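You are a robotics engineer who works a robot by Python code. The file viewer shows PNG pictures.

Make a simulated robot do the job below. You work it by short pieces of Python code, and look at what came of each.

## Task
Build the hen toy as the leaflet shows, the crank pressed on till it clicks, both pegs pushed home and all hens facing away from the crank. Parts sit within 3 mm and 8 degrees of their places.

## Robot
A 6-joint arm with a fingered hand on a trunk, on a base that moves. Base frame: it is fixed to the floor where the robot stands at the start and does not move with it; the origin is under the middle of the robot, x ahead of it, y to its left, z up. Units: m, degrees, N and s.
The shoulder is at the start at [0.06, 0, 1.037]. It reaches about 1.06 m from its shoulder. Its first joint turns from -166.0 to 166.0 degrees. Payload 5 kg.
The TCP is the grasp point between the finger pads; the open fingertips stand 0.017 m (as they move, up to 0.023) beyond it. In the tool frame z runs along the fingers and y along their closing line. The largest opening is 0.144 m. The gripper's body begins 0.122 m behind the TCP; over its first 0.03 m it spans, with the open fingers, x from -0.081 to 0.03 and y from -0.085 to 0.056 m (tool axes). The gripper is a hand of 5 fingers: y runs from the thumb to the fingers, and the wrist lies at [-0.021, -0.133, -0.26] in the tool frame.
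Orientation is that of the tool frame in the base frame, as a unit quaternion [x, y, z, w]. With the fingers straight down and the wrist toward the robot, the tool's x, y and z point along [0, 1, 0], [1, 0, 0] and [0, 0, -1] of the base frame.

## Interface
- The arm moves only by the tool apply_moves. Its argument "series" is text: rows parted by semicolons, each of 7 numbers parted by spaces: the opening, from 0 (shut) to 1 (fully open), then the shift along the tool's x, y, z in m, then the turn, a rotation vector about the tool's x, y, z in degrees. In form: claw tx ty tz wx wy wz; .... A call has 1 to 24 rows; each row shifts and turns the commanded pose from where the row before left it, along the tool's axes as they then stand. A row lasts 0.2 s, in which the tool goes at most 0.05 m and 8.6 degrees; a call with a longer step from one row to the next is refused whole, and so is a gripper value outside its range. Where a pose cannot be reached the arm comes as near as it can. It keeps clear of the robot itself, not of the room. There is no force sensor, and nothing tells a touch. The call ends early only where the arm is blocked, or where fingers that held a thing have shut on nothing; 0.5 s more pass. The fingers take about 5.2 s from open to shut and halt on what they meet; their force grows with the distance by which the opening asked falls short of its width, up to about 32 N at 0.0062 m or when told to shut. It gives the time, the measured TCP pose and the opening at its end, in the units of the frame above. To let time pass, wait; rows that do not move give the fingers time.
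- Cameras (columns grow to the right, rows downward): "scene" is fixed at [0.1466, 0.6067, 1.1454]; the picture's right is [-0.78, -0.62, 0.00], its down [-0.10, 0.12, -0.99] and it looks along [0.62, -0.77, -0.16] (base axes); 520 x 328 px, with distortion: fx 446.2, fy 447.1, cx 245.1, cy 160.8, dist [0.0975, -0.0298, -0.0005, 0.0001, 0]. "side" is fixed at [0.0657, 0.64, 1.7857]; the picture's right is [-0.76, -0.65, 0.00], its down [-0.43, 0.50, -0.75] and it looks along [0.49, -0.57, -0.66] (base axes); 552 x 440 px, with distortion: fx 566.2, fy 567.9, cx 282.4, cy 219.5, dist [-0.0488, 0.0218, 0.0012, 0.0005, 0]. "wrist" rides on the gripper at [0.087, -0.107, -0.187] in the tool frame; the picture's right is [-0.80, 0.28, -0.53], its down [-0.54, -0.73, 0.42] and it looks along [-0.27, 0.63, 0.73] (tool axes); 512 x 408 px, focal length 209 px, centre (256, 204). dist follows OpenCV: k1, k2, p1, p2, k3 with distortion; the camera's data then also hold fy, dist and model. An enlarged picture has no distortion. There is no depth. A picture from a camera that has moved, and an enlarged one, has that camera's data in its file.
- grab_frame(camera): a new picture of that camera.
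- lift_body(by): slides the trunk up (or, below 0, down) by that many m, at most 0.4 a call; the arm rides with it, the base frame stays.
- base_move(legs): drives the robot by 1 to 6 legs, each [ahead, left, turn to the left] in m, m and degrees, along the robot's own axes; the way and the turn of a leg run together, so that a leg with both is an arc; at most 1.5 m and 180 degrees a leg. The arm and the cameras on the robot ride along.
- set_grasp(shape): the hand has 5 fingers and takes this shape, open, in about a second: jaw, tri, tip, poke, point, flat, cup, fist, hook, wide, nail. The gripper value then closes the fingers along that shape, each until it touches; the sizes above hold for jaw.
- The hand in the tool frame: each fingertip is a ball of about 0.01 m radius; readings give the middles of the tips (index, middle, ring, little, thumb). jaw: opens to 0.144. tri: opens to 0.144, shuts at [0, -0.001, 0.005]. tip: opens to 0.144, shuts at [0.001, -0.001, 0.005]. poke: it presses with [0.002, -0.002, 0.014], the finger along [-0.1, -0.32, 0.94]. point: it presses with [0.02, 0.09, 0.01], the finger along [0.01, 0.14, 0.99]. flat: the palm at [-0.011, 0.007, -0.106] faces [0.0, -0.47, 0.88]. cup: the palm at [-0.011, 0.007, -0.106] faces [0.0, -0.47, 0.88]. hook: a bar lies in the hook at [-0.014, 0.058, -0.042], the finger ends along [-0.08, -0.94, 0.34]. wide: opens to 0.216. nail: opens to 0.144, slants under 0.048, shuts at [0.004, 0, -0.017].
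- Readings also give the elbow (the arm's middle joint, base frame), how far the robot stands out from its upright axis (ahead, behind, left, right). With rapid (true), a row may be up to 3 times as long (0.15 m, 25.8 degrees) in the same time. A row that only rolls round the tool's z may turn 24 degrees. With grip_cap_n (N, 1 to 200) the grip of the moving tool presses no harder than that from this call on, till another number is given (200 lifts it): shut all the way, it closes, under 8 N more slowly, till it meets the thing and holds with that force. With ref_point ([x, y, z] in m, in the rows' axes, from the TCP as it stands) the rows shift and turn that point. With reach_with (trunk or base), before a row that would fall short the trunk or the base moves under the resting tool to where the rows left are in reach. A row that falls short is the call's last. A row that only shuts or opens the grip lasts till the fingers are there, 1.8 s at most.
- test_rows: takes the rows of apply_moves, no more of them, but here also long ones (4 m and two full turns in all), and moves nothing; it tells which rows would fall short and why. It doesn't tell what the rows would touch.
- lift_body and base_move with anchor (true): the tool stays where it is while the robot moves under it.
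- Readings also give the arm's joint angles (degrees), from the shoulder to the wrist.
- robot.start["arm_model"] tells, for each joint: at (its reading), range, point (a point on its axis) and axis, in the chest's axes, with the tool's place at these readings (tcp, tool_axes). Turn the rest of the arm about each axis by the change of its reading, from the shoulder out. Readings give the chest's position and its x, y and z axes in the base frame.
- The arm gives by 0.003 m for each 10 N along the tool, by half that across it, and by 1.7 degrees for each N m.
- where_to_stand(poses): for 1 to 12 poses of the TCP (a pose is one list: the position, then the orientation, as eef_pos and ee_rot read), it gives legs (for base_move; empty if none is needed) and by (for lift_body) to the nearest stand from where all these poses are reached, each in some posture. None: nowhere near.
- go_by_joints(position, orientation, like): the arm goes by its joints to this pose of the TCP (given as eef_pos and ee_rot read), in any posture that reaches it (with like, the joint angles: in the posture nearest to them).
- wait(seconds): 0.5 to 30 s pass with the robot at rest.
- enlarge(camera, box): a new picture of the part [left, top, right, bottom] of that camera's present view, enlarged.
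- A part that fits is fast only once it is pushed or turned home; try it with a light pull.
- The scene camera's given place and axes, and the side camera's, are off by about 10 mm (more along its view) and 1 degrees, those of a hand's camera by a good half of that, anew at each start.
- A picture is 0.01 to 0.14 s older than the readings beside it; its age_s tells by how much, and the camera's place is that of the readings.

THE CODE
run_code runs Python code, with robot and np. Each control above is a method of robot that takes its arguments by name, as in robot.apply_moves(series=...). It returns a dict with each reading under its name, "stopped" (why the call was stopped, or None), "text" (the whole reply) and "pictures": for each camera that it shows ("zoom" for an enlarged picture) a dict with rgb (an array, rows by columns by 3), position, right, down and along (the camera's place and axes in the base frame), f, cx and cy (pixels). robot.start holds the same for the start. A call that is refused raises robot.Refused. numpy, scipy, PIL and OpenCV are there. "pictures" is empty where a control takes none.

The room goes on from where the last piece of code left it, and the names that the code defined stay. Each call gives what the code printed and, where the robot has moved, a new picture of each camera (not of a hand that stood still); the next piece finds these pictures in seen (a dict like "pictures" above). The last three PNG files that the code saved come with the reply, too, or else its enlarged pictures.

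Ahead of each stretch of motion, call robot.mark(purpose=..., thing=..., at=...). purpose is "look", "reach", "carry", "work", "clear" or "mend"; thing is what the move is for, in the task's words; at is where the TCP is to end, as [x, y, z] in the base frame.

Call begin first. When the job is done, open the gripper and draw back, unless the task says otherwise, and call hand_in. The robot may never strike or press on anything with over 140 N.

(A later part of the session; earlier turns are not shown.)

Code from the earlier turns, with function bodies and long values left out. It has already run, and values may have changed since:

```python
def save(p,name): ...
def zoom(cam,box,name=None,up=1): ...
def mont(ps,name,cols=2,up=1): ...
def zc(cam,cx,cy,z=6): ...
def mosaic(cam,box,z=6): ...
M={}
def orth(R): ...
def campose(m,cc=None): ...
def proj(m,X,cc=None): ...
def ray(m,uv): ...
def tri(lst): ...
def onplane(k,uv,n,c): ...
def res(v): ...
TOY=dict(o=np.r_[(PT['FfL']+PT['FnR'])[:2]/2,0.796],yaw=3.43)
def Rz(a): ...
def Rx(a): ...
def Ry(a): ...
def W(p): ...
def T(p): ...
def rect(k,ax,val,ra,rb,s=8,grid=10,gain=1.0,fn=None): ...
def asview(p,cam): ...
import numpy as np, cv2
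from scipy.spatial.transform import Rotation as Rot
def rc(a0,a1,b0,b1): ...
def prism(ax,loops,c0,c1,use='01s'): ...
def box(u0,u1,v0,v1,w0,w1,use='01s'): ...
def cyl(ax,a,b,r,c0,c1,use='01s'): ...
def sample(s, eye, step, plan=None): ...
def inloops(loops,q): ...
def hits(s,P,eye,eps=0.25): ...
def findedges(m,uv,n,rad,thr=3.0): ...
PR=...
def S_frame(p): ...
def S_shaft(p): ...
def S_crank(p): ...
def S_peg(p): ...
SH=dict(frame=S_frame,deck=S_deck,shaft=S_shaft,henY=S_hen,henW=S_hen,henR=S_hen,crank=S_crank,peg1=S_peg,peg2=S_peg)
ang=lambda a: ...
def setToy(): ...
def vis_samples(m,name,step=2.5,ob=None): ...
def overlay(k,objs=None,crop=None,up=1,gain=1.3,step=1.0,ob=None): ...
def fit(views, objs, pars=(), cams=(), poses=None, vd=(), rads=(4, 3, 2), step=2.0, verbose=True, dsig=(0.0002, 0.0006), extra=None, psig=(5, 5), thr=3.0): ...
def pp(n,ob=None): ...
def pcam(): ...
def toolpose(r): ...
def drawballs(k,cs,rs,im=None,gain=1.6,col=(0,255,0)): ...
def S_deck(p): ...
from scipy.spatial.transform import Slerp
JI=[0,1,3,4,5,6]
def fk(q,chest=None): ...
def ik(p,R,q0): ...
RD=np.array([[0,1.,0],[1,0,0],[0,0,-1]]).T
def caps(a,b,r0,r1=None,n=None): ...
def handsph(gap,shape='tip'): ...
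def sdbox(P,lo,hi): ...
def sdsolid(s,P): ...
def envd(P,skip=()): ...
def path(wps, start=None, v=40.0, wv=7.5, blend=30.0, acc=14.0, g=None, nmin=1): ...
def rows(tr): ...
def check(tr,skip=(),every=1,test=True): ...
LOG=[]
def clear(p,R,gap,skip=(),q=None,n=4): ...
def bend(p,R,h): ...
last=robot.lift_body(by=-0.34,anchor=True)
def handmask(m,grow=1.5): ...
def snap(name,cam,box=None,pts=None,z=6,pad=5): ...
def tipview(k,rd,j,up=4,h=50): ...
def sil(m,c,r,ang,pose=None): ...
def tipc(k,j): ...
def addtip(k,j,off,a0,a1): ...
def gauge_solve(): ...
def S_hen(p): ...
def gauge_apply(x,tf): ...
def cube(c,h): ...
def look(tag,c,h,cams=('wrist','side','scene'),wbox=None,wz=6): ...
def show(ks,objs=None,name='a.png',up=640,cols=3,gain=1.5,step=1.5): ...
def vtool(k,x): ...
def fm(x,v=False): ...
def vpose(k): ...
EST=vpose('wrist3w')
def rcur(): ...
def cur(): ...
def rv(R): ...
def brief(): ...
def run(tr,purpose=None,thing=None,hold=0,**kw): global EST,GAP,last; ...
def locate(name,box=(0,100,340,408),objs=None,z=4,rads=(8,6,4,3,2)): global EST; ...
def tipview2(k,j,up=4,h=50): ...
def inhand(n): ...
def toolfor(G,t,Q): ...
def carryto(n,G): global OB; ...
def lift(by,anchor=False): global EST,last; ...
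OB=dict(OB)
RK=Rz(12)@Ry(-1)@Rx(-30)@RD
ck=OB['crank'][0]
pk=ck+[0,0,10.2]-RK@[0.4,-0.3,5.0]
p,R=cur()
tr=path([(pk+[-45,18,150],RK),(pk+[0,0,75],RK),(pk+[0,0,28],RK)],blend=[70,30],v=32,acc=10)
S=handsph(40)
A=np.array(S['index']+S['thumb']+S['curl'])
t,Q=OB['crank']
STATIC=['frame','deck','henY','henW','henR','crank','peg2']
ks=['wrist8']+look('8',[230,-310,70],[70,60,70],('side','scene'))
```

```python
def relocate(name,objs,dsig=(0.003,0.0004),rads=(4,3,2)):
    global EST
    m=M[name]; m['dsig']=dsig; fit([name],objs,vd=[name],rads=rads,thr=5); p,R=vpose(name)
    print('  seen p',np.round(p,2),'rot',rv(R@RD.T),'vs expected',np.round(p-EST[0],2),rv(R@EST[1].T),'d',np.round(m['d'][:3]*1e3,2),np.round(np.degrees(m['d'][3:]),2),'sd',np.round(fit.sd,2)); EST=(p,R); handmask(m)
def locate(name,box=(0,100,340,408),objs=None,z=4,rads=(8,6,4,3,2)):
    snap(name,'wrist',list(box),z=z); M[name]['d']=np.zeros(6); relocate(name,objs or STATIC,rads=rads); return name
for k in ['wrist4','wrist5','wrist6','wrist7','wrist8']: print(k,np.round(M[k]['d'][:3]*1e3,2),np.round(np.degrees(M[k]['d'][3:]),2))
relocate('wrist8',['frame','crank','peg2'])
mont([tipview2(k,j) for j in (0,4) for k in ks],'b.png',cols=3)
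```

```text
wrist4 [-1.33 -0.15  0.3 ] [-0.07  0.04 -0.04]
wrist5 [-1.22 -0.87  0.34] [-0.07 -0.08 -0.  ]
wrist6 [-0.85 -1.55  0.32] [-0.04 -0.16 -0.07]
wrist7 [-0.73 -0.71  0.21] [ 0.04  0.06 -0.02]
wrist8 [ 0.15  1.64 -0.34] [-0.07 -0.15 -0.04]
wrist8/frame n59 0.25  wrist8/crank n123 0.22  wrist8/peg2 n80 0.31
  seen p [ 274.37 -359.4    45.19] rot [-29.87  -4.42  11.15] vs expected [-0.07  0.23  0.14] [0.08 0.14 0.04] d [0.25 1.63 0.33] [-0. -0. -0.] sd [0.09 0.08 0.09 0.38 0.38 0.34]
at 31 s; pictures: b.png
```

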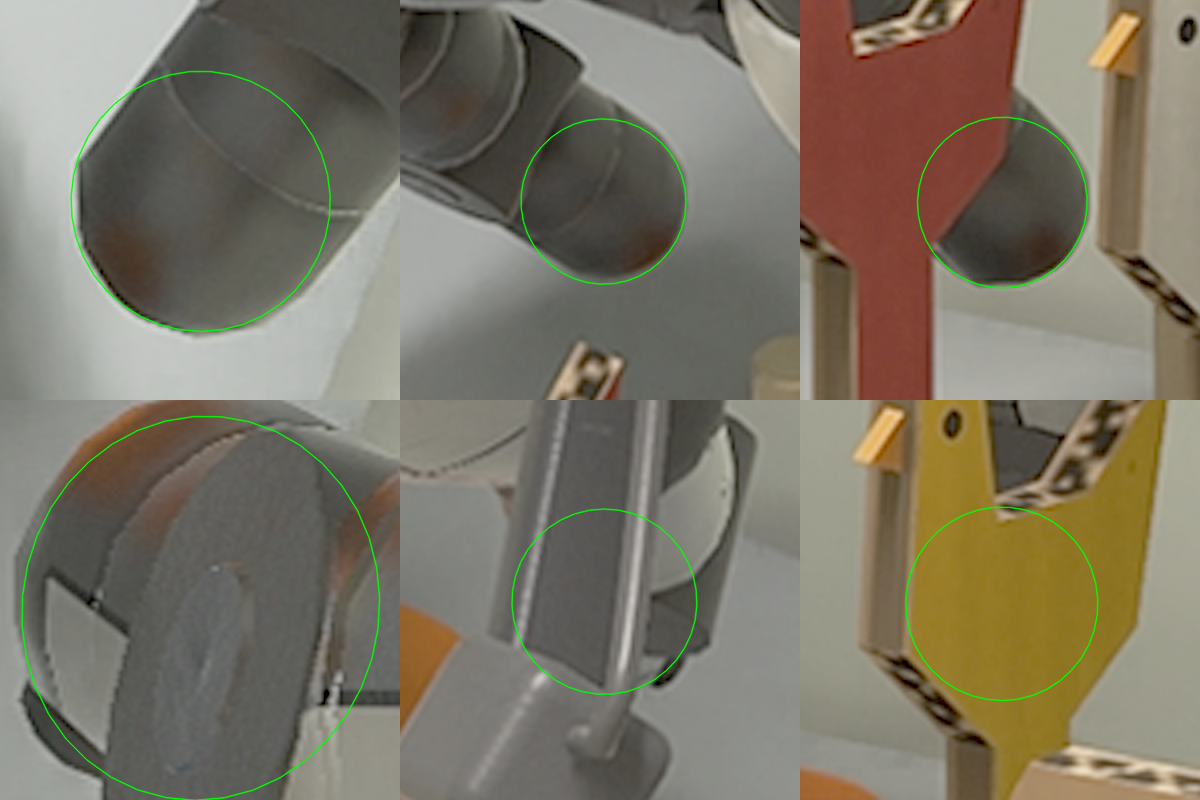

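```python
RK=Rz(12)@Ry(-1.5)@Rx(-30)@RD
pk=ck+[0,0,9.8]-RK@[0.8,-0.8,4.0]
for t in ([1.3,37.2,5.1],[-0.3,-40.5,4.7],[1.6,29,4.8],[0,-30.5,3.2]): print(pk+RK@t-ck)
tr=path([(pk+[0,0,12],RK),(pk+[0,0,0.5],RK)],blend=5,v=10,acc=4)
run(tr,'reach','crank')
locate('wrist9',box=(60,100,340,408),objs=['frame','crank','peg2','henR'],z=6); p,R=cur()
for j in (0,4): print(p+R@np.array(last['fingertips'][j])*1e3-ck)
ks=['wrist9']+look('9',[250,-330,50],[50,50,60],('side','scene')); show(ks,['crank','henR'])
```

```text
[37.212   7.7901  9.5925]
[-38.5469  -9.5251   8.7046]
[29.1059  6.486   9.4876]
[-29.0081  -6.4652  10.115 ]
["joints allow a turn about the tool's z of: [10.0, -10.0]"]
t 33.1 stopped None read p [ 274.  -360.1   16.6] gap 0.0567 tips [0.0013, 0.0372, 0.0051] [-0.002, -0.0397, 0.0034] q [16.6, 52.1, 0.0, 46.1, -11.5, 40.2, -51.9] chest z 0.8854
  read miss [0.  0.7 2.4] [-0.1   0.52  0.11]
wrist9/frame n39 0.39  wrist9/crank n68 0.33  wrist9/peg2 n45 0.51  wrist9/henR n31 0.79
  seen p [ 273.41 -359.69   17.19] rot [-29.76  -4.21  11.64] vs expected [-0.57  1.05  3.  ] [-0.08  0.44  0.2 ] d [-1.66  0.4   0.13] [-0.01 -0.01  0.  ] sd [0.07 0.05 0.07 0.31 0.38 0.37]
[36.5844  8.9604 12.7995]
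[-38.2008  -9.2601  14.514 ]
at 33 s; pictures: scene, wrist, side, a.png
```

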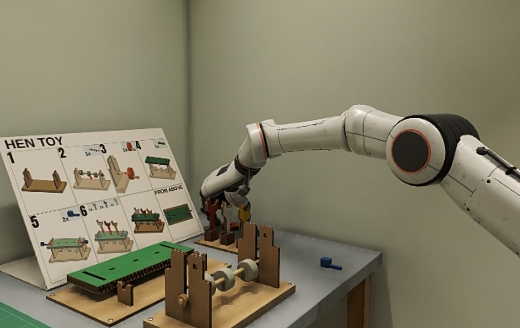

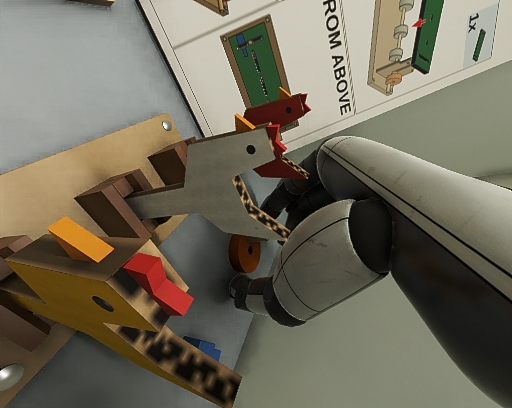

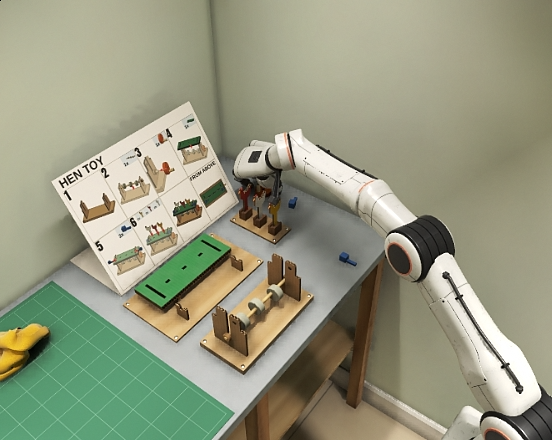

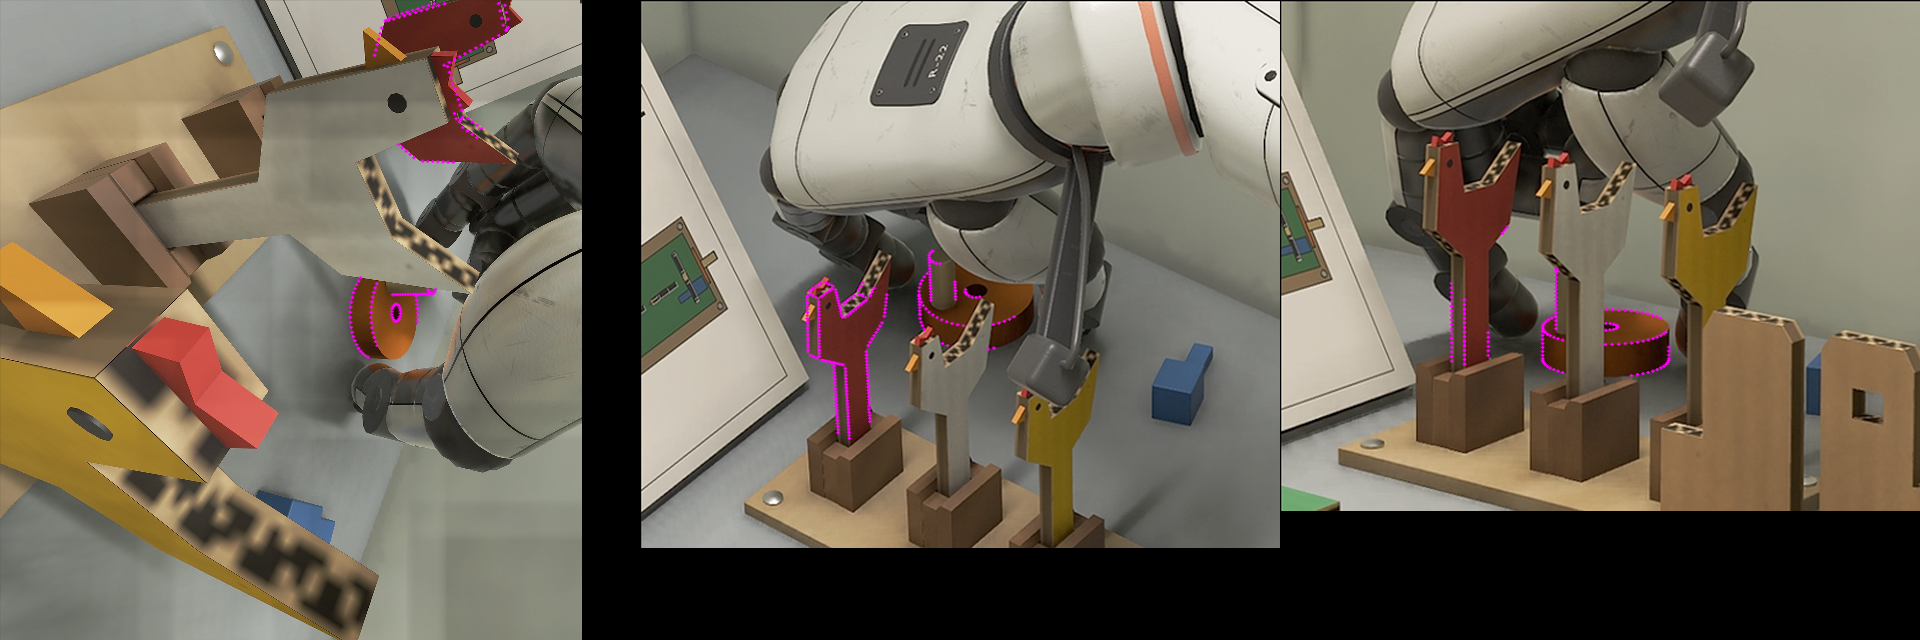

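```python
def crop(k,X,h=60,up=4,gain=2,fs=None):
    m=M[k]; uv=proj(m,W(X)) if len(X)==3 else np.array(X); s=up*(fs/m['f'] if fs else 1); x,y=uv[0]-h*up/s,uv[1]-h*up/s
    A=np.array([[s,0,-x*s],[0,s,-y*s]],float)
    M['_t']=dict(m,rgb=cv2.warpAffine(m['rgb'],A,(int(2*h*up),int(2*h*up)),flags=cv2.INTER_CUBIC),f=m['f']*s,cx=(m['cx']-x)*s,cy=(m['cy']-y)*s); M['_t'].pop('mask',None); M['_t'].pop('sm',None)
    return (255*(M['_t']['rgb']/255.)**(1/gain)).astype(np.uint8)
ims=[]
for k in ['wrist8','wrist9']:
    a,A=vpose(k); c=a+A@[0,-39,4]; crop(k,c,130,2.3,fs=1254); ims.append(drawballs('_t',[W(c)],[0.0105],gain=2))
p,R=cur()
for k in ['scene9','side9']:
    for t,r in (([0,-39,4],0.0105),([1,37.5,5.5],0.0093)):
        c=p+R@t; print(c-ck); crop(k,c,50,6); ims.append(drawballs('_t',[W(c)],[r],gain=2))
mont(ims,'b.png',cols=3)
```

```text
[-37.7921  -7.7064  13.0078]
[36.9782  8.5752 12.6085]
[-37.7921  -7.7064  13.0078]
[36.9782  8.5752 12.6085]
at 33 s; pictures: b.png
```

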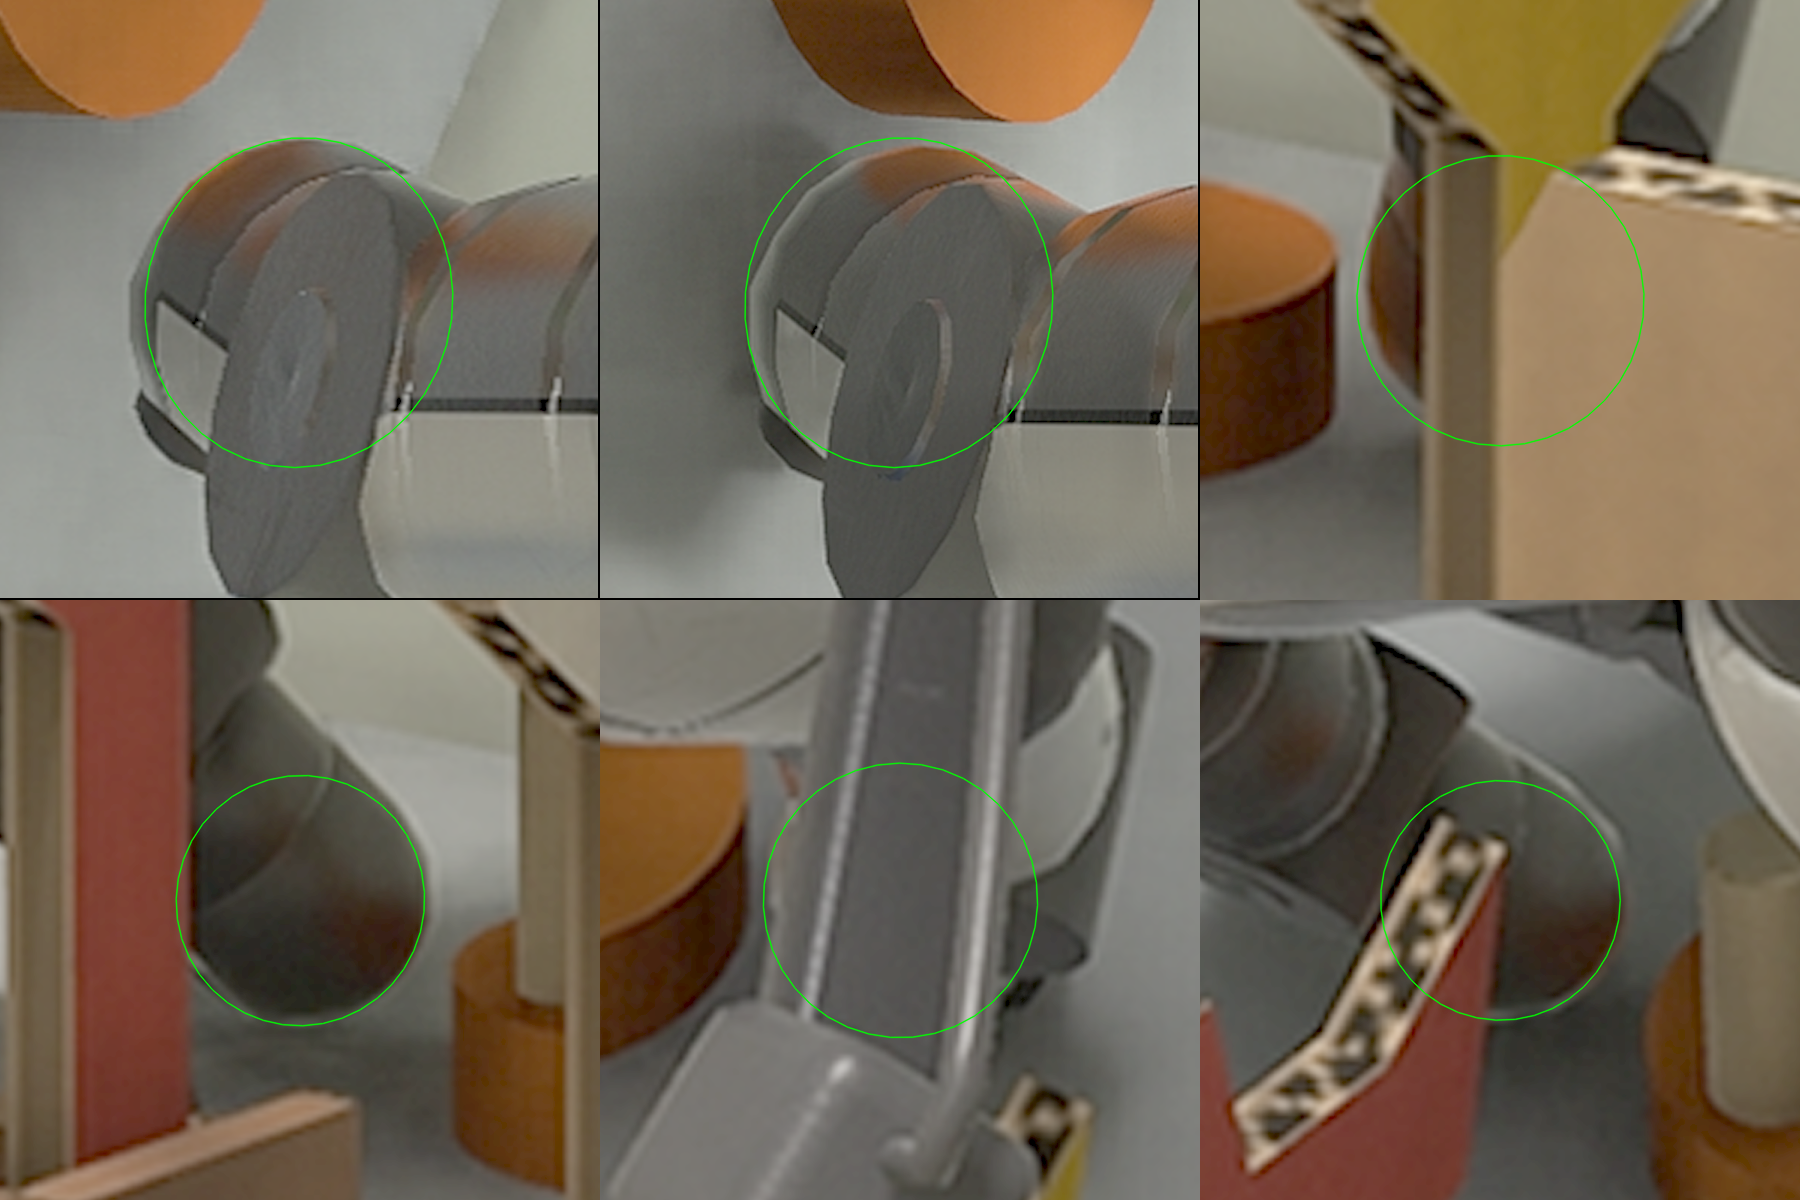

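```python
EST=(tr[-1][0].copy(),tr[-1][1].copy())
RK2=Rz(12)@Ry(1.0)@Rx(-30)@RD
pk2=ck+[0,0,11.4]-RK2@[0.5,-0.8,4.5]
for t in ([1,37.5,5.5],[0,-39,4.5],[1,30,5.3],[0,-31.5,3.8]): print(pk2+RK2@t-ck)
p,R=cur()
run([(p,R,56),(pk2,RK2,53),(pk2,RK2,49),(pk2,RK2,0)],'reach','crank',grip_cap_n=12)
OB=dict(OB); locate('wrist10',box=(60,100,340,408),objs=['frame','peg2','henR','henW'],z=6); p,R=cur()
for j in (0,4): print(p+R@np.array(last['fingertips'][j])*1e3-ck)
ks=['wrist10']+look('10',ck+[0,0,15],[40,30,25],('side','scene'))
fit(ks,['crank'],poses=dict(crank='uvwabc'),rads=(6,4,3,2)); pp('crank'); print(fit.sd); show(ks,['crank'])
```

```text
[37.4522  7.8922  9.6157]
[-37.2653  -8.3637  12.3166]
[30.0994  6.4316  9.9198]
[-29.9927  -6.46    12.7919]
["joints allow a turn about the tool's z of: [10.0, -10.0]"]
t 34.6 stopped None read p [ 274.8 -361.9   17.9] gap 0.0448 tips [0.0016, 0.0301, 0.005] [0.0005, -0.0292, 0.0035] q [16.2, 54.4, 0.0, 41.4, -14.4, 45.0, -52.8] chest z 0.8854
  read miss [ 0.7 -1.7  2.4] [-0.24  0.08  0.24]
wrist10/frame n47 0.64  wrist10/peg2 n73 0.67  wrist10/henR n57 1.06  wrist10/henW n124 0.44
  seen p [ 274.47 -360.55   17.33] rot [-30.22  -2.3   12.18] vs expected [ 0.42 -0.34  1.8 ] [-0.22 -0.1   0.22] d [-0.69  0.76  0.07] [-0.02  0.01  0.01] sd [0.05 0.02 0.04 0.25 0.31 0.27]
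[30.4657  6.8632 11.7054]
[-27.4141  -5.8725  14.5376]
wrist10/crank n46 0.23  side10/crank n42 0.18  scene10/crank n63 0.17
crank [ 275.64 -361.61   -0.08] [-0.27 -0.07 64.67]
[0.2321 0.2918 0.2008 0.3432 0.3447 2.0899]
at 35 s; pictures: scene, wrist, side, a.png
```

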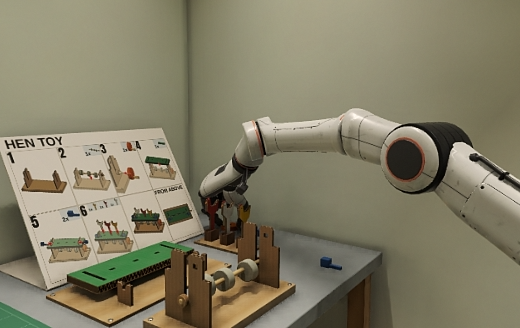

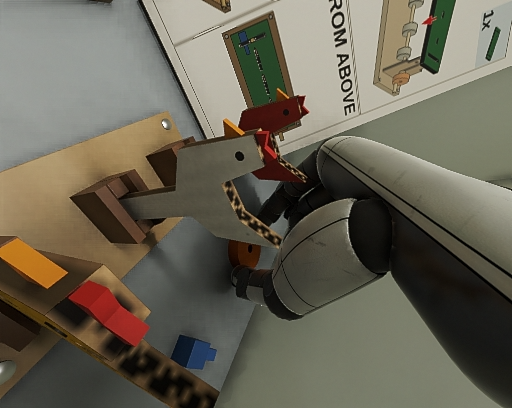

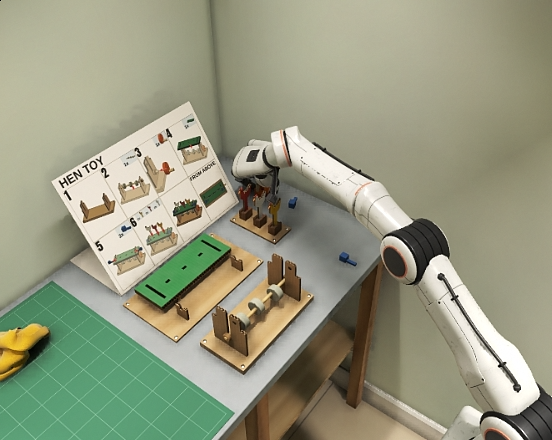

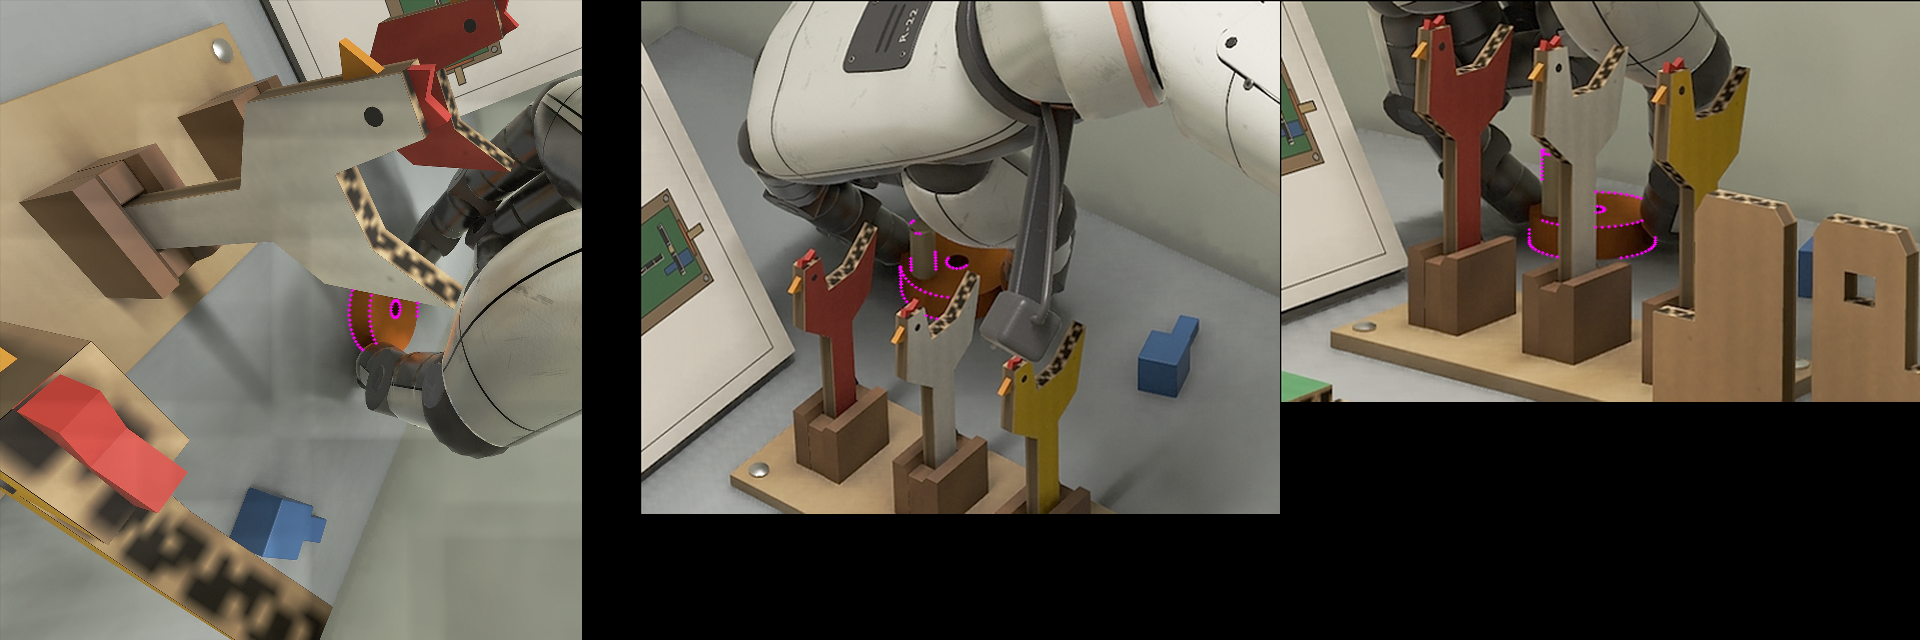

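```python
G=inhand('crank'); print(G[0],rv(G[1])); G0=G
p,R=cur(); tr=path([(p+[0,0,30],R)],v=8,acc=3)
run(tr,'carry','crank')
carryto('crank',G); locate('wrist11',box=(60,100,340,408),objs=['frame','peg2','henR','henW'],z=6); carryto('crank',G); M['wrist11']['OB']=OB
ks=['wrist11']+look('11',OB['crank'][0]+[0,0,15],[40,30,25],('side','scene'))
fit(ks,['crank'],poses=dict(crank='uvwabc'),rads=(8,6,4,3,2)); pp('crank'); print(fit.sd); show(ks,['crank'])
G=inhand('crank'); print(G[0],rv(G[1]@G0[1].T))
```

```text
[ 7.6433  1.2081 15.6751] [-157.07  -53.89   42.88]
["joints allow a turn about the tool's z of: [80.0, 0.0]"]
t 36.3 stopped None read p [ 274.3 -362.3   45.8] gap 0.0438 tips [0.0004, 0.0299, 0.0046] [0.0005, -0.0292, 0.0035] q [16.2, 54.8, 0.0, 36.7, -15.7, 50.4, -54.6] chest z 0.8853
  read miss [-0.2 -1.7 -1.5] [ 0.12  0.35 -0.02]
wrist11/frame n14 0.15  wrist11/peg2 n74 0.81  wrist11/henR n30 0.50  wrist11/henW n54 0.72
  seen p [ 274.36 -361.66   44.43] rot [-30.01  -1.95  12.23] vs expected [-0.11 -1.12 -2.9 ] [ 0.18  0.36 -0.05] d [-0.92  0.44  0.99] [ 0.    0.01 -0.01] sd [0.06 0.04 0.06 0.36 0.31 0.35]
wrist11/crank n97 0.29  side11/crank n61 1.02  scene11/crank n47 0.44
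crank [ 274.65 -362.12   27.78] [-0.94 -0.62 65.01]
[0.2285 0.2125 0.1935 0.191  0.2453 0.8549]
[ 7.8781  0.5625 14.6701] [-1.22 -0.23  0.26]
at 36 s; pictures: scene, wrist, side, a.png
```

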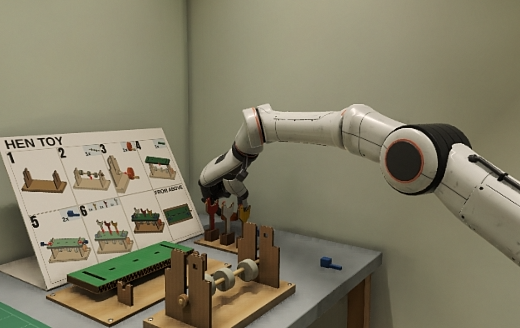

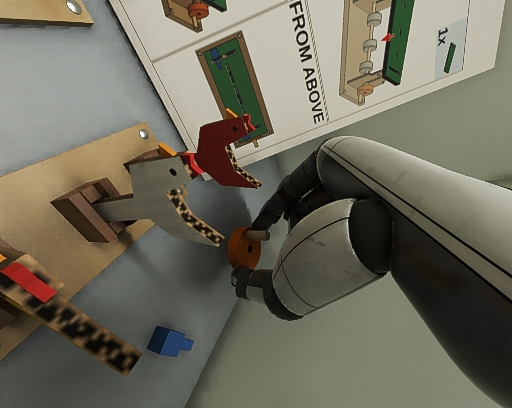

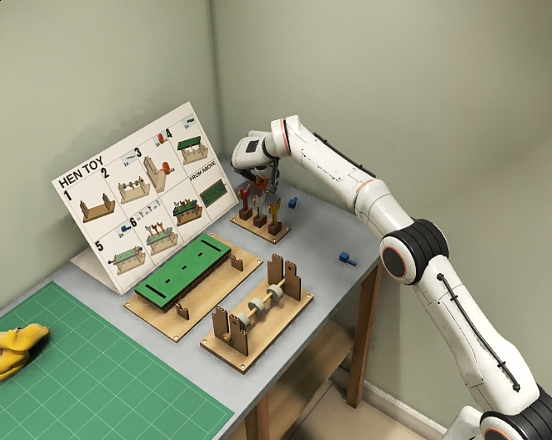

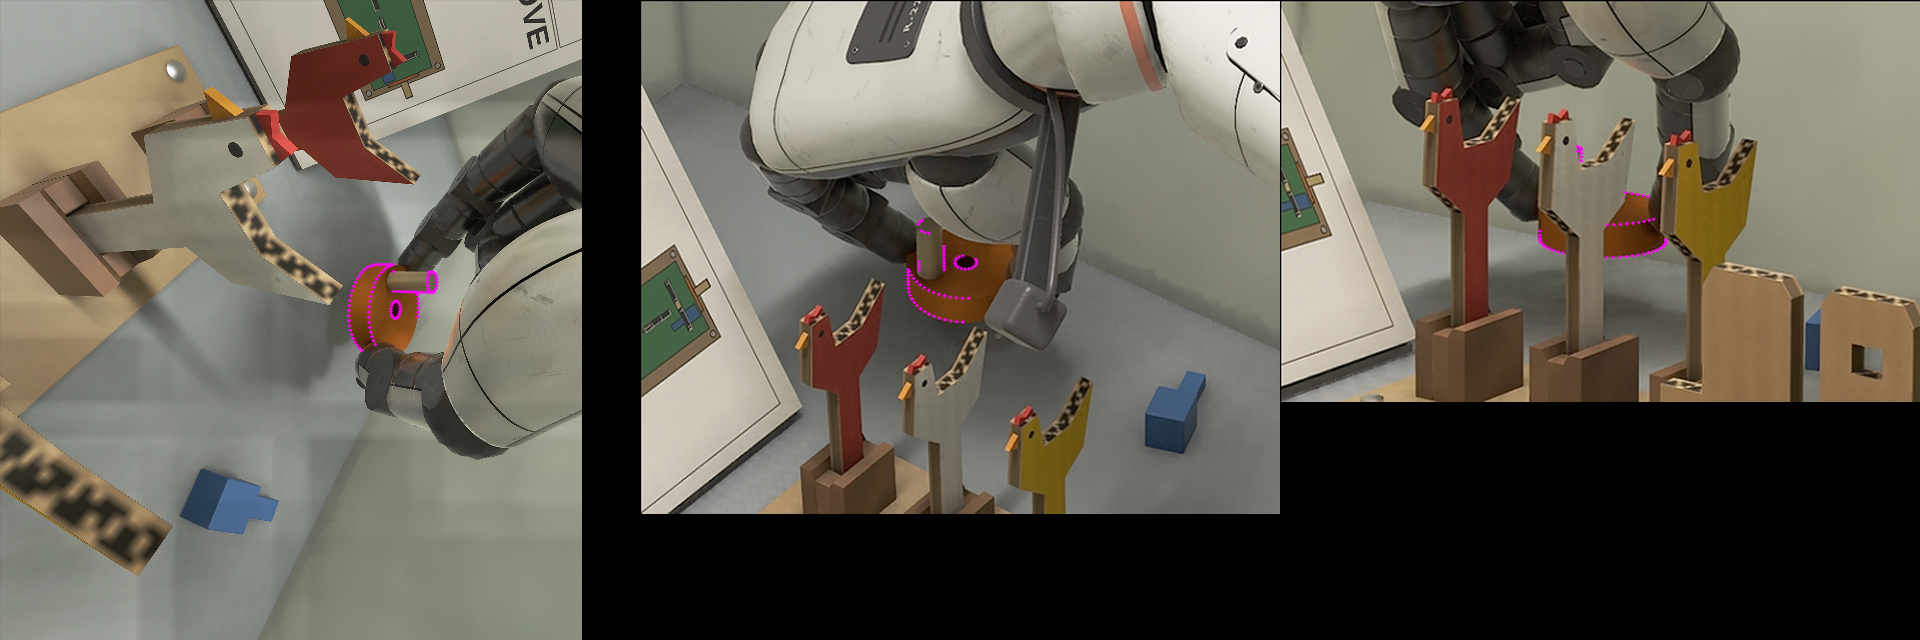

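```python
def clear(p,R,gap,skip=(),q=None,n=4,held=None):
    S=handsph(gap)
    if q is not None: S['wrist']=S['wrist'][:1]+caps([-21,-85,-195],[-21,-110,-230],40,42)
    lab=[k for k in S for _ in S[k]]; A=np.array([s for k in S for s in S[k]]); P=p+A[:,:3]@R.T; r=np.minimum(A[:,3],58)
    if q is not None:
        _,_,pts,axs=fk(q); w=p+R@[-21.2,-133.4,-260.2]; e=T(pts[3]); f=(e-w)/np.linalg.norm(e-w); a=Rz(-TOY['yaw'])@axs[4]; b=np.cross(a,[0,0,1.]);b/=np.linalg.norm(b);c=np.cross(a,b)
        B=np.array(caps(e,w+f*70,66,50)+[np.r_[w+s*a*31+39*(np.cos(t)*b+np.sin(t)*c),7] for s in(-1,1) for t in np.arange(16)*np.pi/8]); P=np.vstack([P,B[:,:3]]); r=np.r_[r,B[:,3]]; lab+=['arm']*len(B)
    if held:
        nm,G=held; X=np.vstack([sample(dict(s,use='01s'),np.array([500.,400,300]),5)[0] for s in SH[nm](PR)]); X=p+(G[0]+X@G[1].T)@R.T
        P=np.vstack([P,X]); r=np.r_[r,np.zeros(len(X))]; lab+=['HELD']*len(X); skip=tuple(skip)+(nm,)
    out=[]
    for k,d in envd(P,skip).items(): i=(d-r).argmin(); out.append((round(float(d[i]-r[i]),1),k,lab[i]))
    return sorted(out)[:n]
def check(tr,skip=(),every=1,test=True,held=None,gap=None):
    q=np.array(last['joint angles'])
    for i,(p,R,g) in enumerate(tr):
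        q,e=ik(W(p),Rz(TOY['yaw'])@R,q)
        if i%every==0 or i==len(tr)-1: print(i,np.round(p),round(g),np.round(q[JI]),'IK!' if e>1e-3 else '',*['%g %s/%s'%c for c in clear(p,R,gap or g,skip,q,3,held)],sep=' | ')
    if test and len(tr)<=25: print(robot.test_rows(series='; '.join(rows(tr)))['text'].split('\n')[0])
sh=OB['shaft'][0]; end=sh+[0,PR['sR'],0]; QK=Ry(3)@Rx(90)@Rz(53)
pa,Ra=toolfor(G,end+[0,-4,0],QK); p,R=cur(); sl=Slerp([0,1],Rot.from_matrix([R,Ra]))
tr=path([(p+[-15,0,95],R),([120,-275,185],sl(0.33).as_matrix()),(pa+[12,-22,70],sl(0.75).as_matrix()),(pa+[0,-5,0],Ra),(pa,Ra)],blend=[50,80,40,4],v=30,acc=8)
print(len(tr)); check(tr,held=('crank',G),gap=42)
```

```text
22
0 | [ 274. -362.   44.] | 0 | [ 16.  55.  36. -16.  51. -55.] |  | 25 leaf/index | 27.3 table/HELD | 27.6 henR/thumb
1 | [ 274. -362.   49.] | 0 | [ 16.  55.  36. -16.  51. -55.] |  | 27 leaf/index | 30.7 henW/thumb | 31 henR/thumb
2 | [ 272. -362.   62.] | 0 | [ 16.  55.  35. -16.  53. -56.] |  | 32.8 leaf/index | 39.1 henW/thumb | 40 henR/thumb
3 | [ 269. -362.   81.] | 0 | [ 16.  55.  32. -17.  56. -57.] |  | 43.2 leaf/index | 52.4 wallR/curl | 52.7 henW/thumb
4 | [ 263. -361.  108.] | 0 | [ 17.  54.  29. -18.  60. -58.] |  | 53.4 wallR/curl | 59.2 leaf/index | 67.8 henR/HELD
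5 | [ 249. -354.  133.] | 0 | [ 17.  50.  32. -18.  62. -59.] |  | 58.8 wallR/curl | 61.5 henR/HELD | 76.1 henW/HELD
6 | [ 228. -342.  149.] | 0 | [ 18.  48.  33. -15.  67. -60.] |  | 57.9 henR/HELD | 62.3 henW/HELD | 62.5 wallR/curl
7 | [ 204. -327.  158.] | 0 | [ 19.  43.  39. -11.  69. -60.] |  | 54.3 henW/HELD | 59.9 henR/HELD | 68.5 henY/HELD
8 | [ 180. -312.  165.] | 0 | [ 20.  39.  44.  -7.  71. -61.] |  | 56.8 henW/HELD | 58.9 henY/HELD | 66.1 henR/itip
9 | [ 156. -296.  171.] | 0 | [ 22.  35.  50.  -3.  73. -61.] |  | 57.5 henY/HELD | 58.4 henW/HELD | 77.6 henR/itip
10 | [ 132. -279.  173.] | 0 | [ 23.  31.  55.   1.  74. -61.] |  | 50.3 henY/HELD | 64.2 henW/itip | 74.1 wallR/arm
11 | [ 110. -260.  170.] | 0 | [ 24.  28.  61.   5.  76. -62.] |  | 49.6 henY/HELD | 66 wallR/arm | 71.2 henW/itip
12 | [  89. -241.  165.] | 0 | [ 26.  25.  66.  10.  78. -63.] |  | 50 henY/itip | 57.2 wallR/arm | 81.9 henW/itip
13 | [  69. -221.  155.] | 0 | [ 27.  23.  72.  15.  79. -63.] |  | 50.6 wallR/arm | 56.3 henY/itip | 95.5 henW/itip
14 | [  51. -201.  144.] | 0 | [ 29.  21.  78.  20.  80. -65.] |  | 46.1 wallR/arm | 72 henY/itip | 87.7 frame/HELD
15 | [  32. -181.  133.] | 0 | [ 30.  20.  84.  25.  81. -66.] |  | 43.3 wallR/arm | 65.5 frame/HELD | 70.3 henY/curl
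16 | [  16. -164.  116.] | 0 | [ 31.  19.  90.  30.  82. -68.] |  | 38.4 wallR/arm | 46.2 frame/HELD | 52.8 shaft/HELD
17 | [   9. -155.   98.] | 0 | [ 33.  21.  93.  34.  85. -71.] |  | 27.6 wallR/arm | 31.9 shaft/HELD | 38.2 frame/HELD
18 | [   5. -149.   78.] | 0 | [ 34.  24.  95.  38.  88. -74.] |  | 17.7 wallR/arm | 18.7 shaft/HELD | 34.8 frame/HELD
19 | [   2. -145.   62.] | 0 | [ 35.  27.  96.  40.  90. -76.] |  | 11.8 shaft/HELD | 12 wallR/arm | 24 frame/HELD
20 | [   1. -142.   53.] | 0 | [ 35.  29.  97.  41.  91. -77.] |  | 8.5 shaft/HELD | 9.9 wallR/arm | 15.4 frame/HELD
21 | [   1. -138.   52.] | 0 | [ 35.  28.  97.  42.  91. -77.] |  | 4 shaft/HELD | 14.2 wallR/arm | 14.3 frame/HELD
every row is in reach
at 36 s; pictures: scene, wrist, side
```

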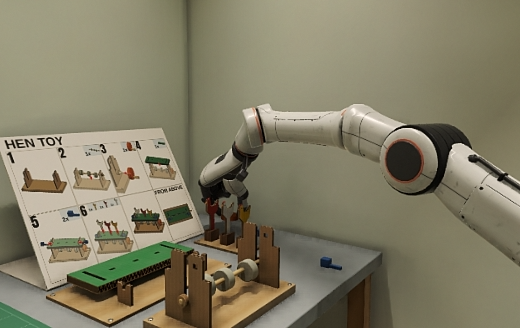

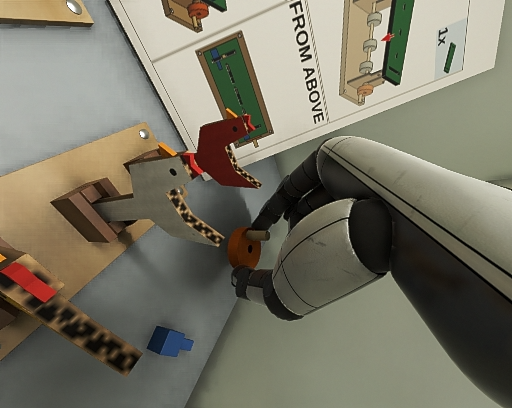

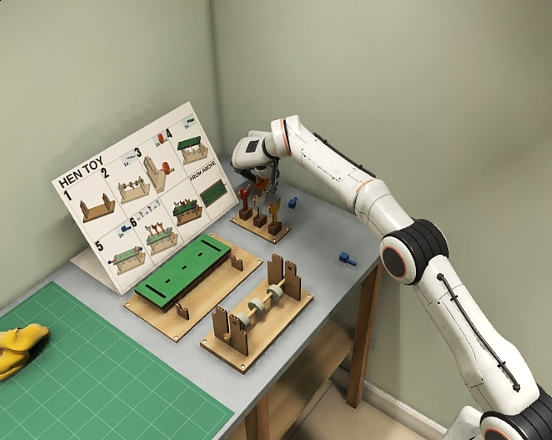

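```python
tr=path([(p+[-15,0,90],R),([120,-275,175],sl(0.33).as_matrix()),(pa+[12,-18,75],sl(0.75).as_matrix()),(pa+[2,-7,42],sl(0.88).as_matrix())],blend=[50,80,30],v=28,acc=8)
run(tr,'carry','crank')
STATIC=['frame','shaft','deck']
def measure(tag,n,G,h,c=(0,0,0),dof='uvwabc',rads=(8,6,4,3,2),box=(0,100,340,408),objs=None,cams=('side','scene')):
    carryto(n,G); locate('wrist'+tag,box=box,objs=[o for o in (objs or STATIC) if o!=n]); carryto(n,G); M['wrist'+tag]['OB']=OB
    ks=look(tag+'z',OB[n][0]+c,h,('wrist',)+tuple(cams)); M[ks[0]]['d']=M['wrist'+tag]['d']; handmask(M[ks[0]])
    fit(ks,[n],poses={n:dof},rads=rads); pp(n); print('  sd',np.round(fit.sd,2)); G2=inhand(n); print('  in hand',np.round(G2[0],2),'moved',np.round(G2[0]-G[0],2),rv(G2[1]@G[1].T))
    return ks,G2
ks,G=measure('12','crank',G,[32,30,30],c=[0,-12,0]); show(ks,['crank','frame','shaft'])
```

```text
["joints allow a turn about the tool's z of: [120.0, -70.0]"]
t 40.7 stopped None read p [   2.8 -143.7   95.3] gap 0.0438 tips [0.0004, 0.0299, 0.0046] [0.0005, -0.03, 0.0041] q [33.1, 21.4, 0.0, 95.2, 36.6, 86.8, -71.9] chest z 0.8856
  read miss [0.2 1.3 1.2] [ 0.27 -0.1  -0.04]
wrist12/frame n915 0.28  wrist12/shaft n274 0.16  wrist12/deck n280 0.28
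  seen p [   2.06 -143.56   95.98] rot [49.71  3.    2.21] vs expected [-0.48  1.39  1.87] [ 0.37 -0.08 -0.11] d [-0.86  1.13  0.6 ] [-0.01  0.01  0.11] sd [0.1  0.08 0.12 0.29 0.27 0.2 ]
wrist12z/crank n98 0.38  side12z/crank n106 0.24  scene12z/crank n51 0.21
crank [   1.97 -126.8    90.77] [ 73.65 -49.23  14.03]
  sd [0.07 0.07 0.07 0.2  0.77 0.27]
  in hand [ 6.85  0.99 16.12] moved [-1.03  0.43  1.45] [ 0.9  -0.19  0.68]
at 41 s; pictures: scene, wrist, side, a.png
```

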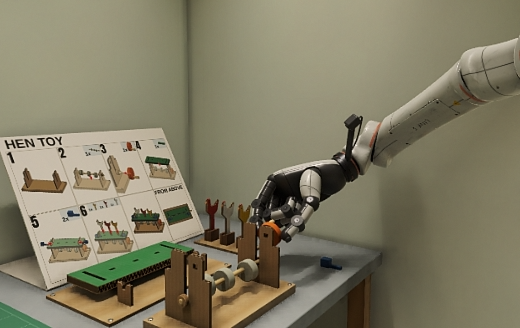

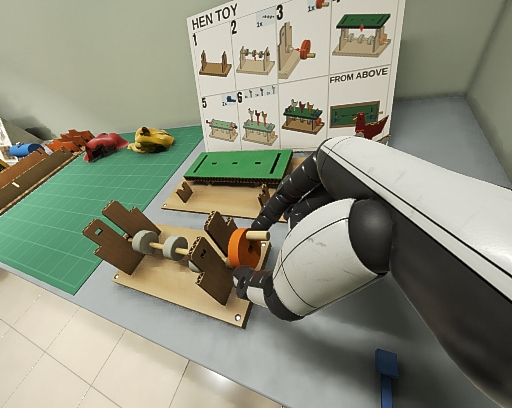

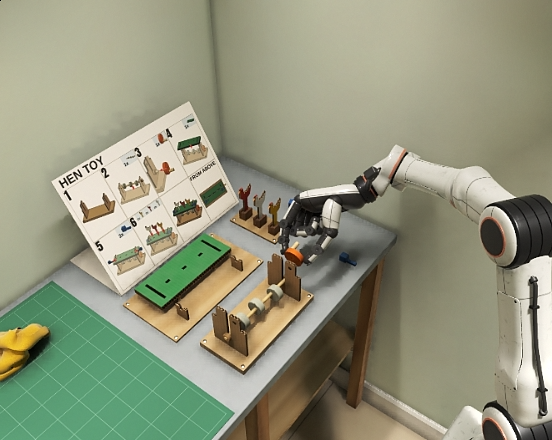

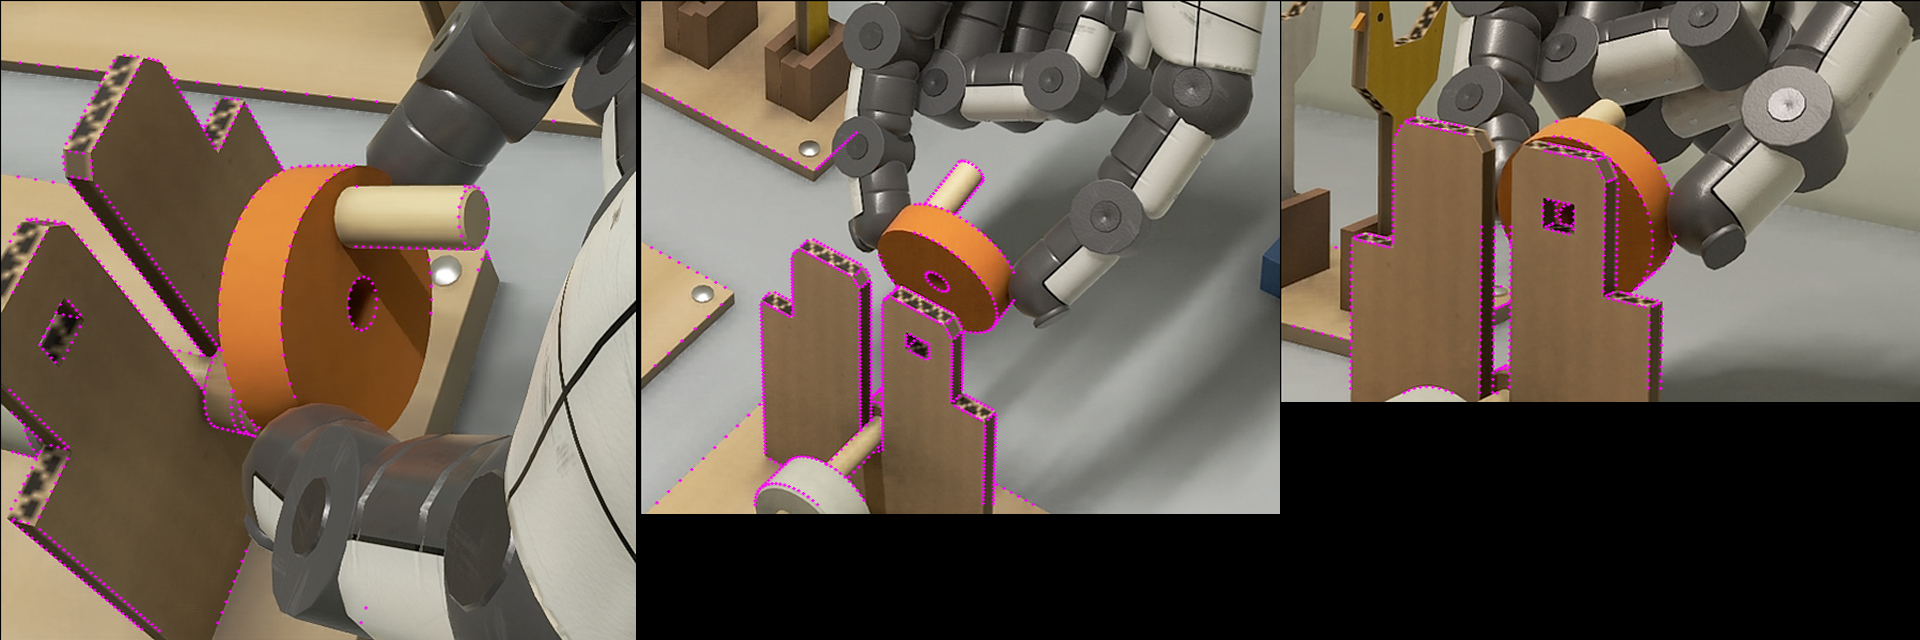

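```python
WV2=['wrist0','wrist1','wrist2','wrist5','wrist6','wrist7','wrist12']
for k in WV2: M[k]['dsig']=(0.003,0.003)
b4=dict(PR)
fit(['side0','scene0']+WV2,['frame','deck'],pars=['bu','bv','bw','wv','wt','wu','tu','su','sb','sh','top','hu0','hu1','hw0','hw1','pu0','pu1','Hu0','Hu1','Hv0','Hv1','Hw','du','dv','dsu','dsv','dp'],cams=['side','scene'],vd=WV2,rads=(2,2))
print({a:round(float(PR[a]-b4[a]),2) for a in PR if PR[a]!=b4[a]}); pcam()
for k in WV2: print(k,np.round(M[k]['d'][:3]*1e3,2),np.round(np.degrees(M[k]['d'][3:]),2))
EST=vpose('wrist12'); M[ks[0]]['d']=M['wrist12']['d']
fit(ks,['crank'],poses=dict(crank='uvwabc'),rads=(3,2)); pp('crank'); G=inhand('crank'); print(G[0])
fit(['wrist7','side7','scene7'],['shaft'],poses=dict(shaft='uvwabc'),rads=(2,2)); OB['shaft']=M['wrist7']['OB']['shaft']; pp('shaft')
```

```text
side0/frame n1231 0.14  side0/deck n350 0.13  scene0/frame n1069 0.21  scene0/deck n327 0.10  wrist0/frame n1197 0.11  wrist0/deck n350 0.10  wrist1/frame n1169 0.15  wrist1/deck n350 0.09  wrist2/frame n411 0.29  wrist2/deck n216 0.10  wrist5/frame n782 0.20  wrist5/deck n207 0.18  wrist6/frame n609 0.32  wrist6/deck n168 0.20  wrist7/frame n1020 0.19  wrist7/deck n286 0.21  wrist12/frame n917 0.20  wrist12/deck n267 0.19
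{'bu': -0.01, 'bv': -0.06, 'bw': 0.04, 'wv': -0.02, 'wt': 0.0, 'wu': -0.01, 'tu': -0.0, 'su': 0.0, 'sb': 0.02, 'sh': 0.0, 'top': 0.0, 'hu0': -0.0, 'hu1': -0.01, 'hw0': -0.0, 'hw1': 0.04, 'pu0': 0.03, 'pu1': 0.04, 'Hu0': 0.07, 'Hu1': 0.08, 'Hv0': 0.01, 'Hv1': 0.0, 'Hw': -0.07, 'du': 0.01, 'dv': -0.01, 'dsu': -0.0, 'dsv': -0.01, 'dp': -0.02}
scene [ 9.79  0.73 10.7 ] [ 1.214 -0.713 -0.511]
side [ 5.51 -1.65  3.86] [ 0.041 -0.006  0.221]
wrist [0.17 0.15 9.26] [-0.579  0.496  0.096]
wrist0 [-1.13  0.4  -0.53] [-0.06 -0.05  0.02]
wrist1 [-0.32 -0.04 -0.03] [0.05 0.03 0.02]
wrist2 [-0.22 -0.27  0.59] [ 0.02 -0.02 -0.05]
wrist5 [-1.21 -0.88  0.29] [-0.07 -0.09 -0.  ]
wrist6 [-0.8  -1.57  0.31] [-0.04 -0.16 -0.07]
wrist7 [-0.77 -0.74  0.13] [ 0.05  0.04 -0.02]
wrist12 [-0.25  1.18  0.48] [0.01 0.09 0.17]
wrist12z/crank n98 0.31  side12z/crank n105 0.17  scene12z/crank n51 0.17
crank [   2.03 -126.76   90.76] [ 73.54 -49.55  14.3 ]
[ 6.9012  0.7989 15.9059]
wrist7/shaft n405 0.24  side7/shaft n370 0.24  scene7/shaft n290 0.23
shaft [ 0.4   0.48 51.63] [ 0.03 -4.86  0.  ]
at 41 s; pictures: none, as the robot has not moved
```

```python
relocate.__defaults__=((0.003,0.002),(4,3,2))
def align(Q,ax,to):
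    a=Q@ax; c=np.cross(a,to); return Rot.from_rotvec(c/max(np.linalg.norm(c),1e-12)*np.arctan2(np.linalg.norm(c),a@np.array(to))).as_matrix()@Q
sh=OB['shaft'][0]; end=sh+[0,PR['sR'],0]; QK=align(OB['crank'][1],[0,0,1.],[0,-1.,0])
pa,Ra=toolfor(G,end+[0,-3,0],QK)
tr=path([(pa+[0,-2,8],Ra),(pa,Ra)],blend=6,v=12,wv=4,acc=4); check(tr,held=('crank',G),gap=42,test=False,every=2)
run(tr,'carry','crank')
ks,G2=measure('13','crank',G,[32,30,30],c=[0,-12,0],rads=(3,2,2)); show(ks,['crank','frame','shaft'])
print('axis',OB['crank'][1][:,2],'off',OB['crank'][0]-end,'by old grip',cur()[0]+cur()[1]@G[0]-end)
```

```text
0 | [   2. -143.   96.] | 0 | [ 33.  21.  95.  37.  87. -72.] |  | 18.8 shaft/HELD | 27.9 frame/HELD | 28 wallR/arm
2 | [   2. -143.   89.] | 0 | [ 34.  23.  96.  38.  88. -73.] |  | 13.4 shaft/HELD | 24.3 wallR/arm | 27.8 frame/HELD
4 | [   1. -140.   69.] | 0 | [ 35.  26.  98.  42.  90. -76.] |  | 7.9 shaft/HELD | 16.2 wallR/arm | 27.6 frame/HELD
6 | [   0. -138.   55.] | 0 | [ 35.  28.  99.  43.  90. -78.] |  | 3.5 shaft/HELD | 15.4 wallR/arm | 16 frame/HELD
7 | [   0. -138.   54.] | 0 | [ 35.  28.  99.  44.  90. -79.] |  | 3 shaft/HELD | 14.2 frame/HELD | 15.9 wallR/arm
["joints allow a turn about the tool's z of: [130.0, -70.0]"]
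t 42.5 stopped None read p [   0.5 -138.5   52.4] gap 0.0422 tips [0.0018, 0.0301, 0.005] [0.0005, -0.03, 0.0041] q [34.9, 28.0, 0.0, 98.4, 43.4, 90.3, -78.6] chest z 0.8856
  read miss [ 0.2 -1.  -1.1] [-0.15 -0.    0.1 ]
wrist13/frame n890 0.22  wrist13/shaft n224 0.16  wrist13/deck n274 0.23
  seen p [   0.81 -138.45   52.93] rot [60.04  2.28  1.2 ] vs expected [ 0.59 -0.88 -0.58] [-0.32 -0.03  0.19] d [ 0.17 -0.66  0.52] [-0.1   0.09  0.01] sd [0.11 0.08 0.12 0.34 0.34 0.22]
wrist13z/crank n97 0.33  side13z/crank n52 0.20
crank [   0.95 -120.46   51.39] [ 90.11 -51.21   0.24]
  sd [0.1  0.09 0.1  0.21 0.8  0.22]
  in hand [ 7.65  0.83 16.33] moved [0.75 0.03 0.43] [-0.04  0.37 -0.35]
axis [ 0.0056 -1.0001 -0.001 ] off [ 0.5443 -3.1559 -0.2346] by old grip [ 0.5302 -3.8988 -0.6704]
at 43 s; pictures: scene, wrist, side, a.png
```

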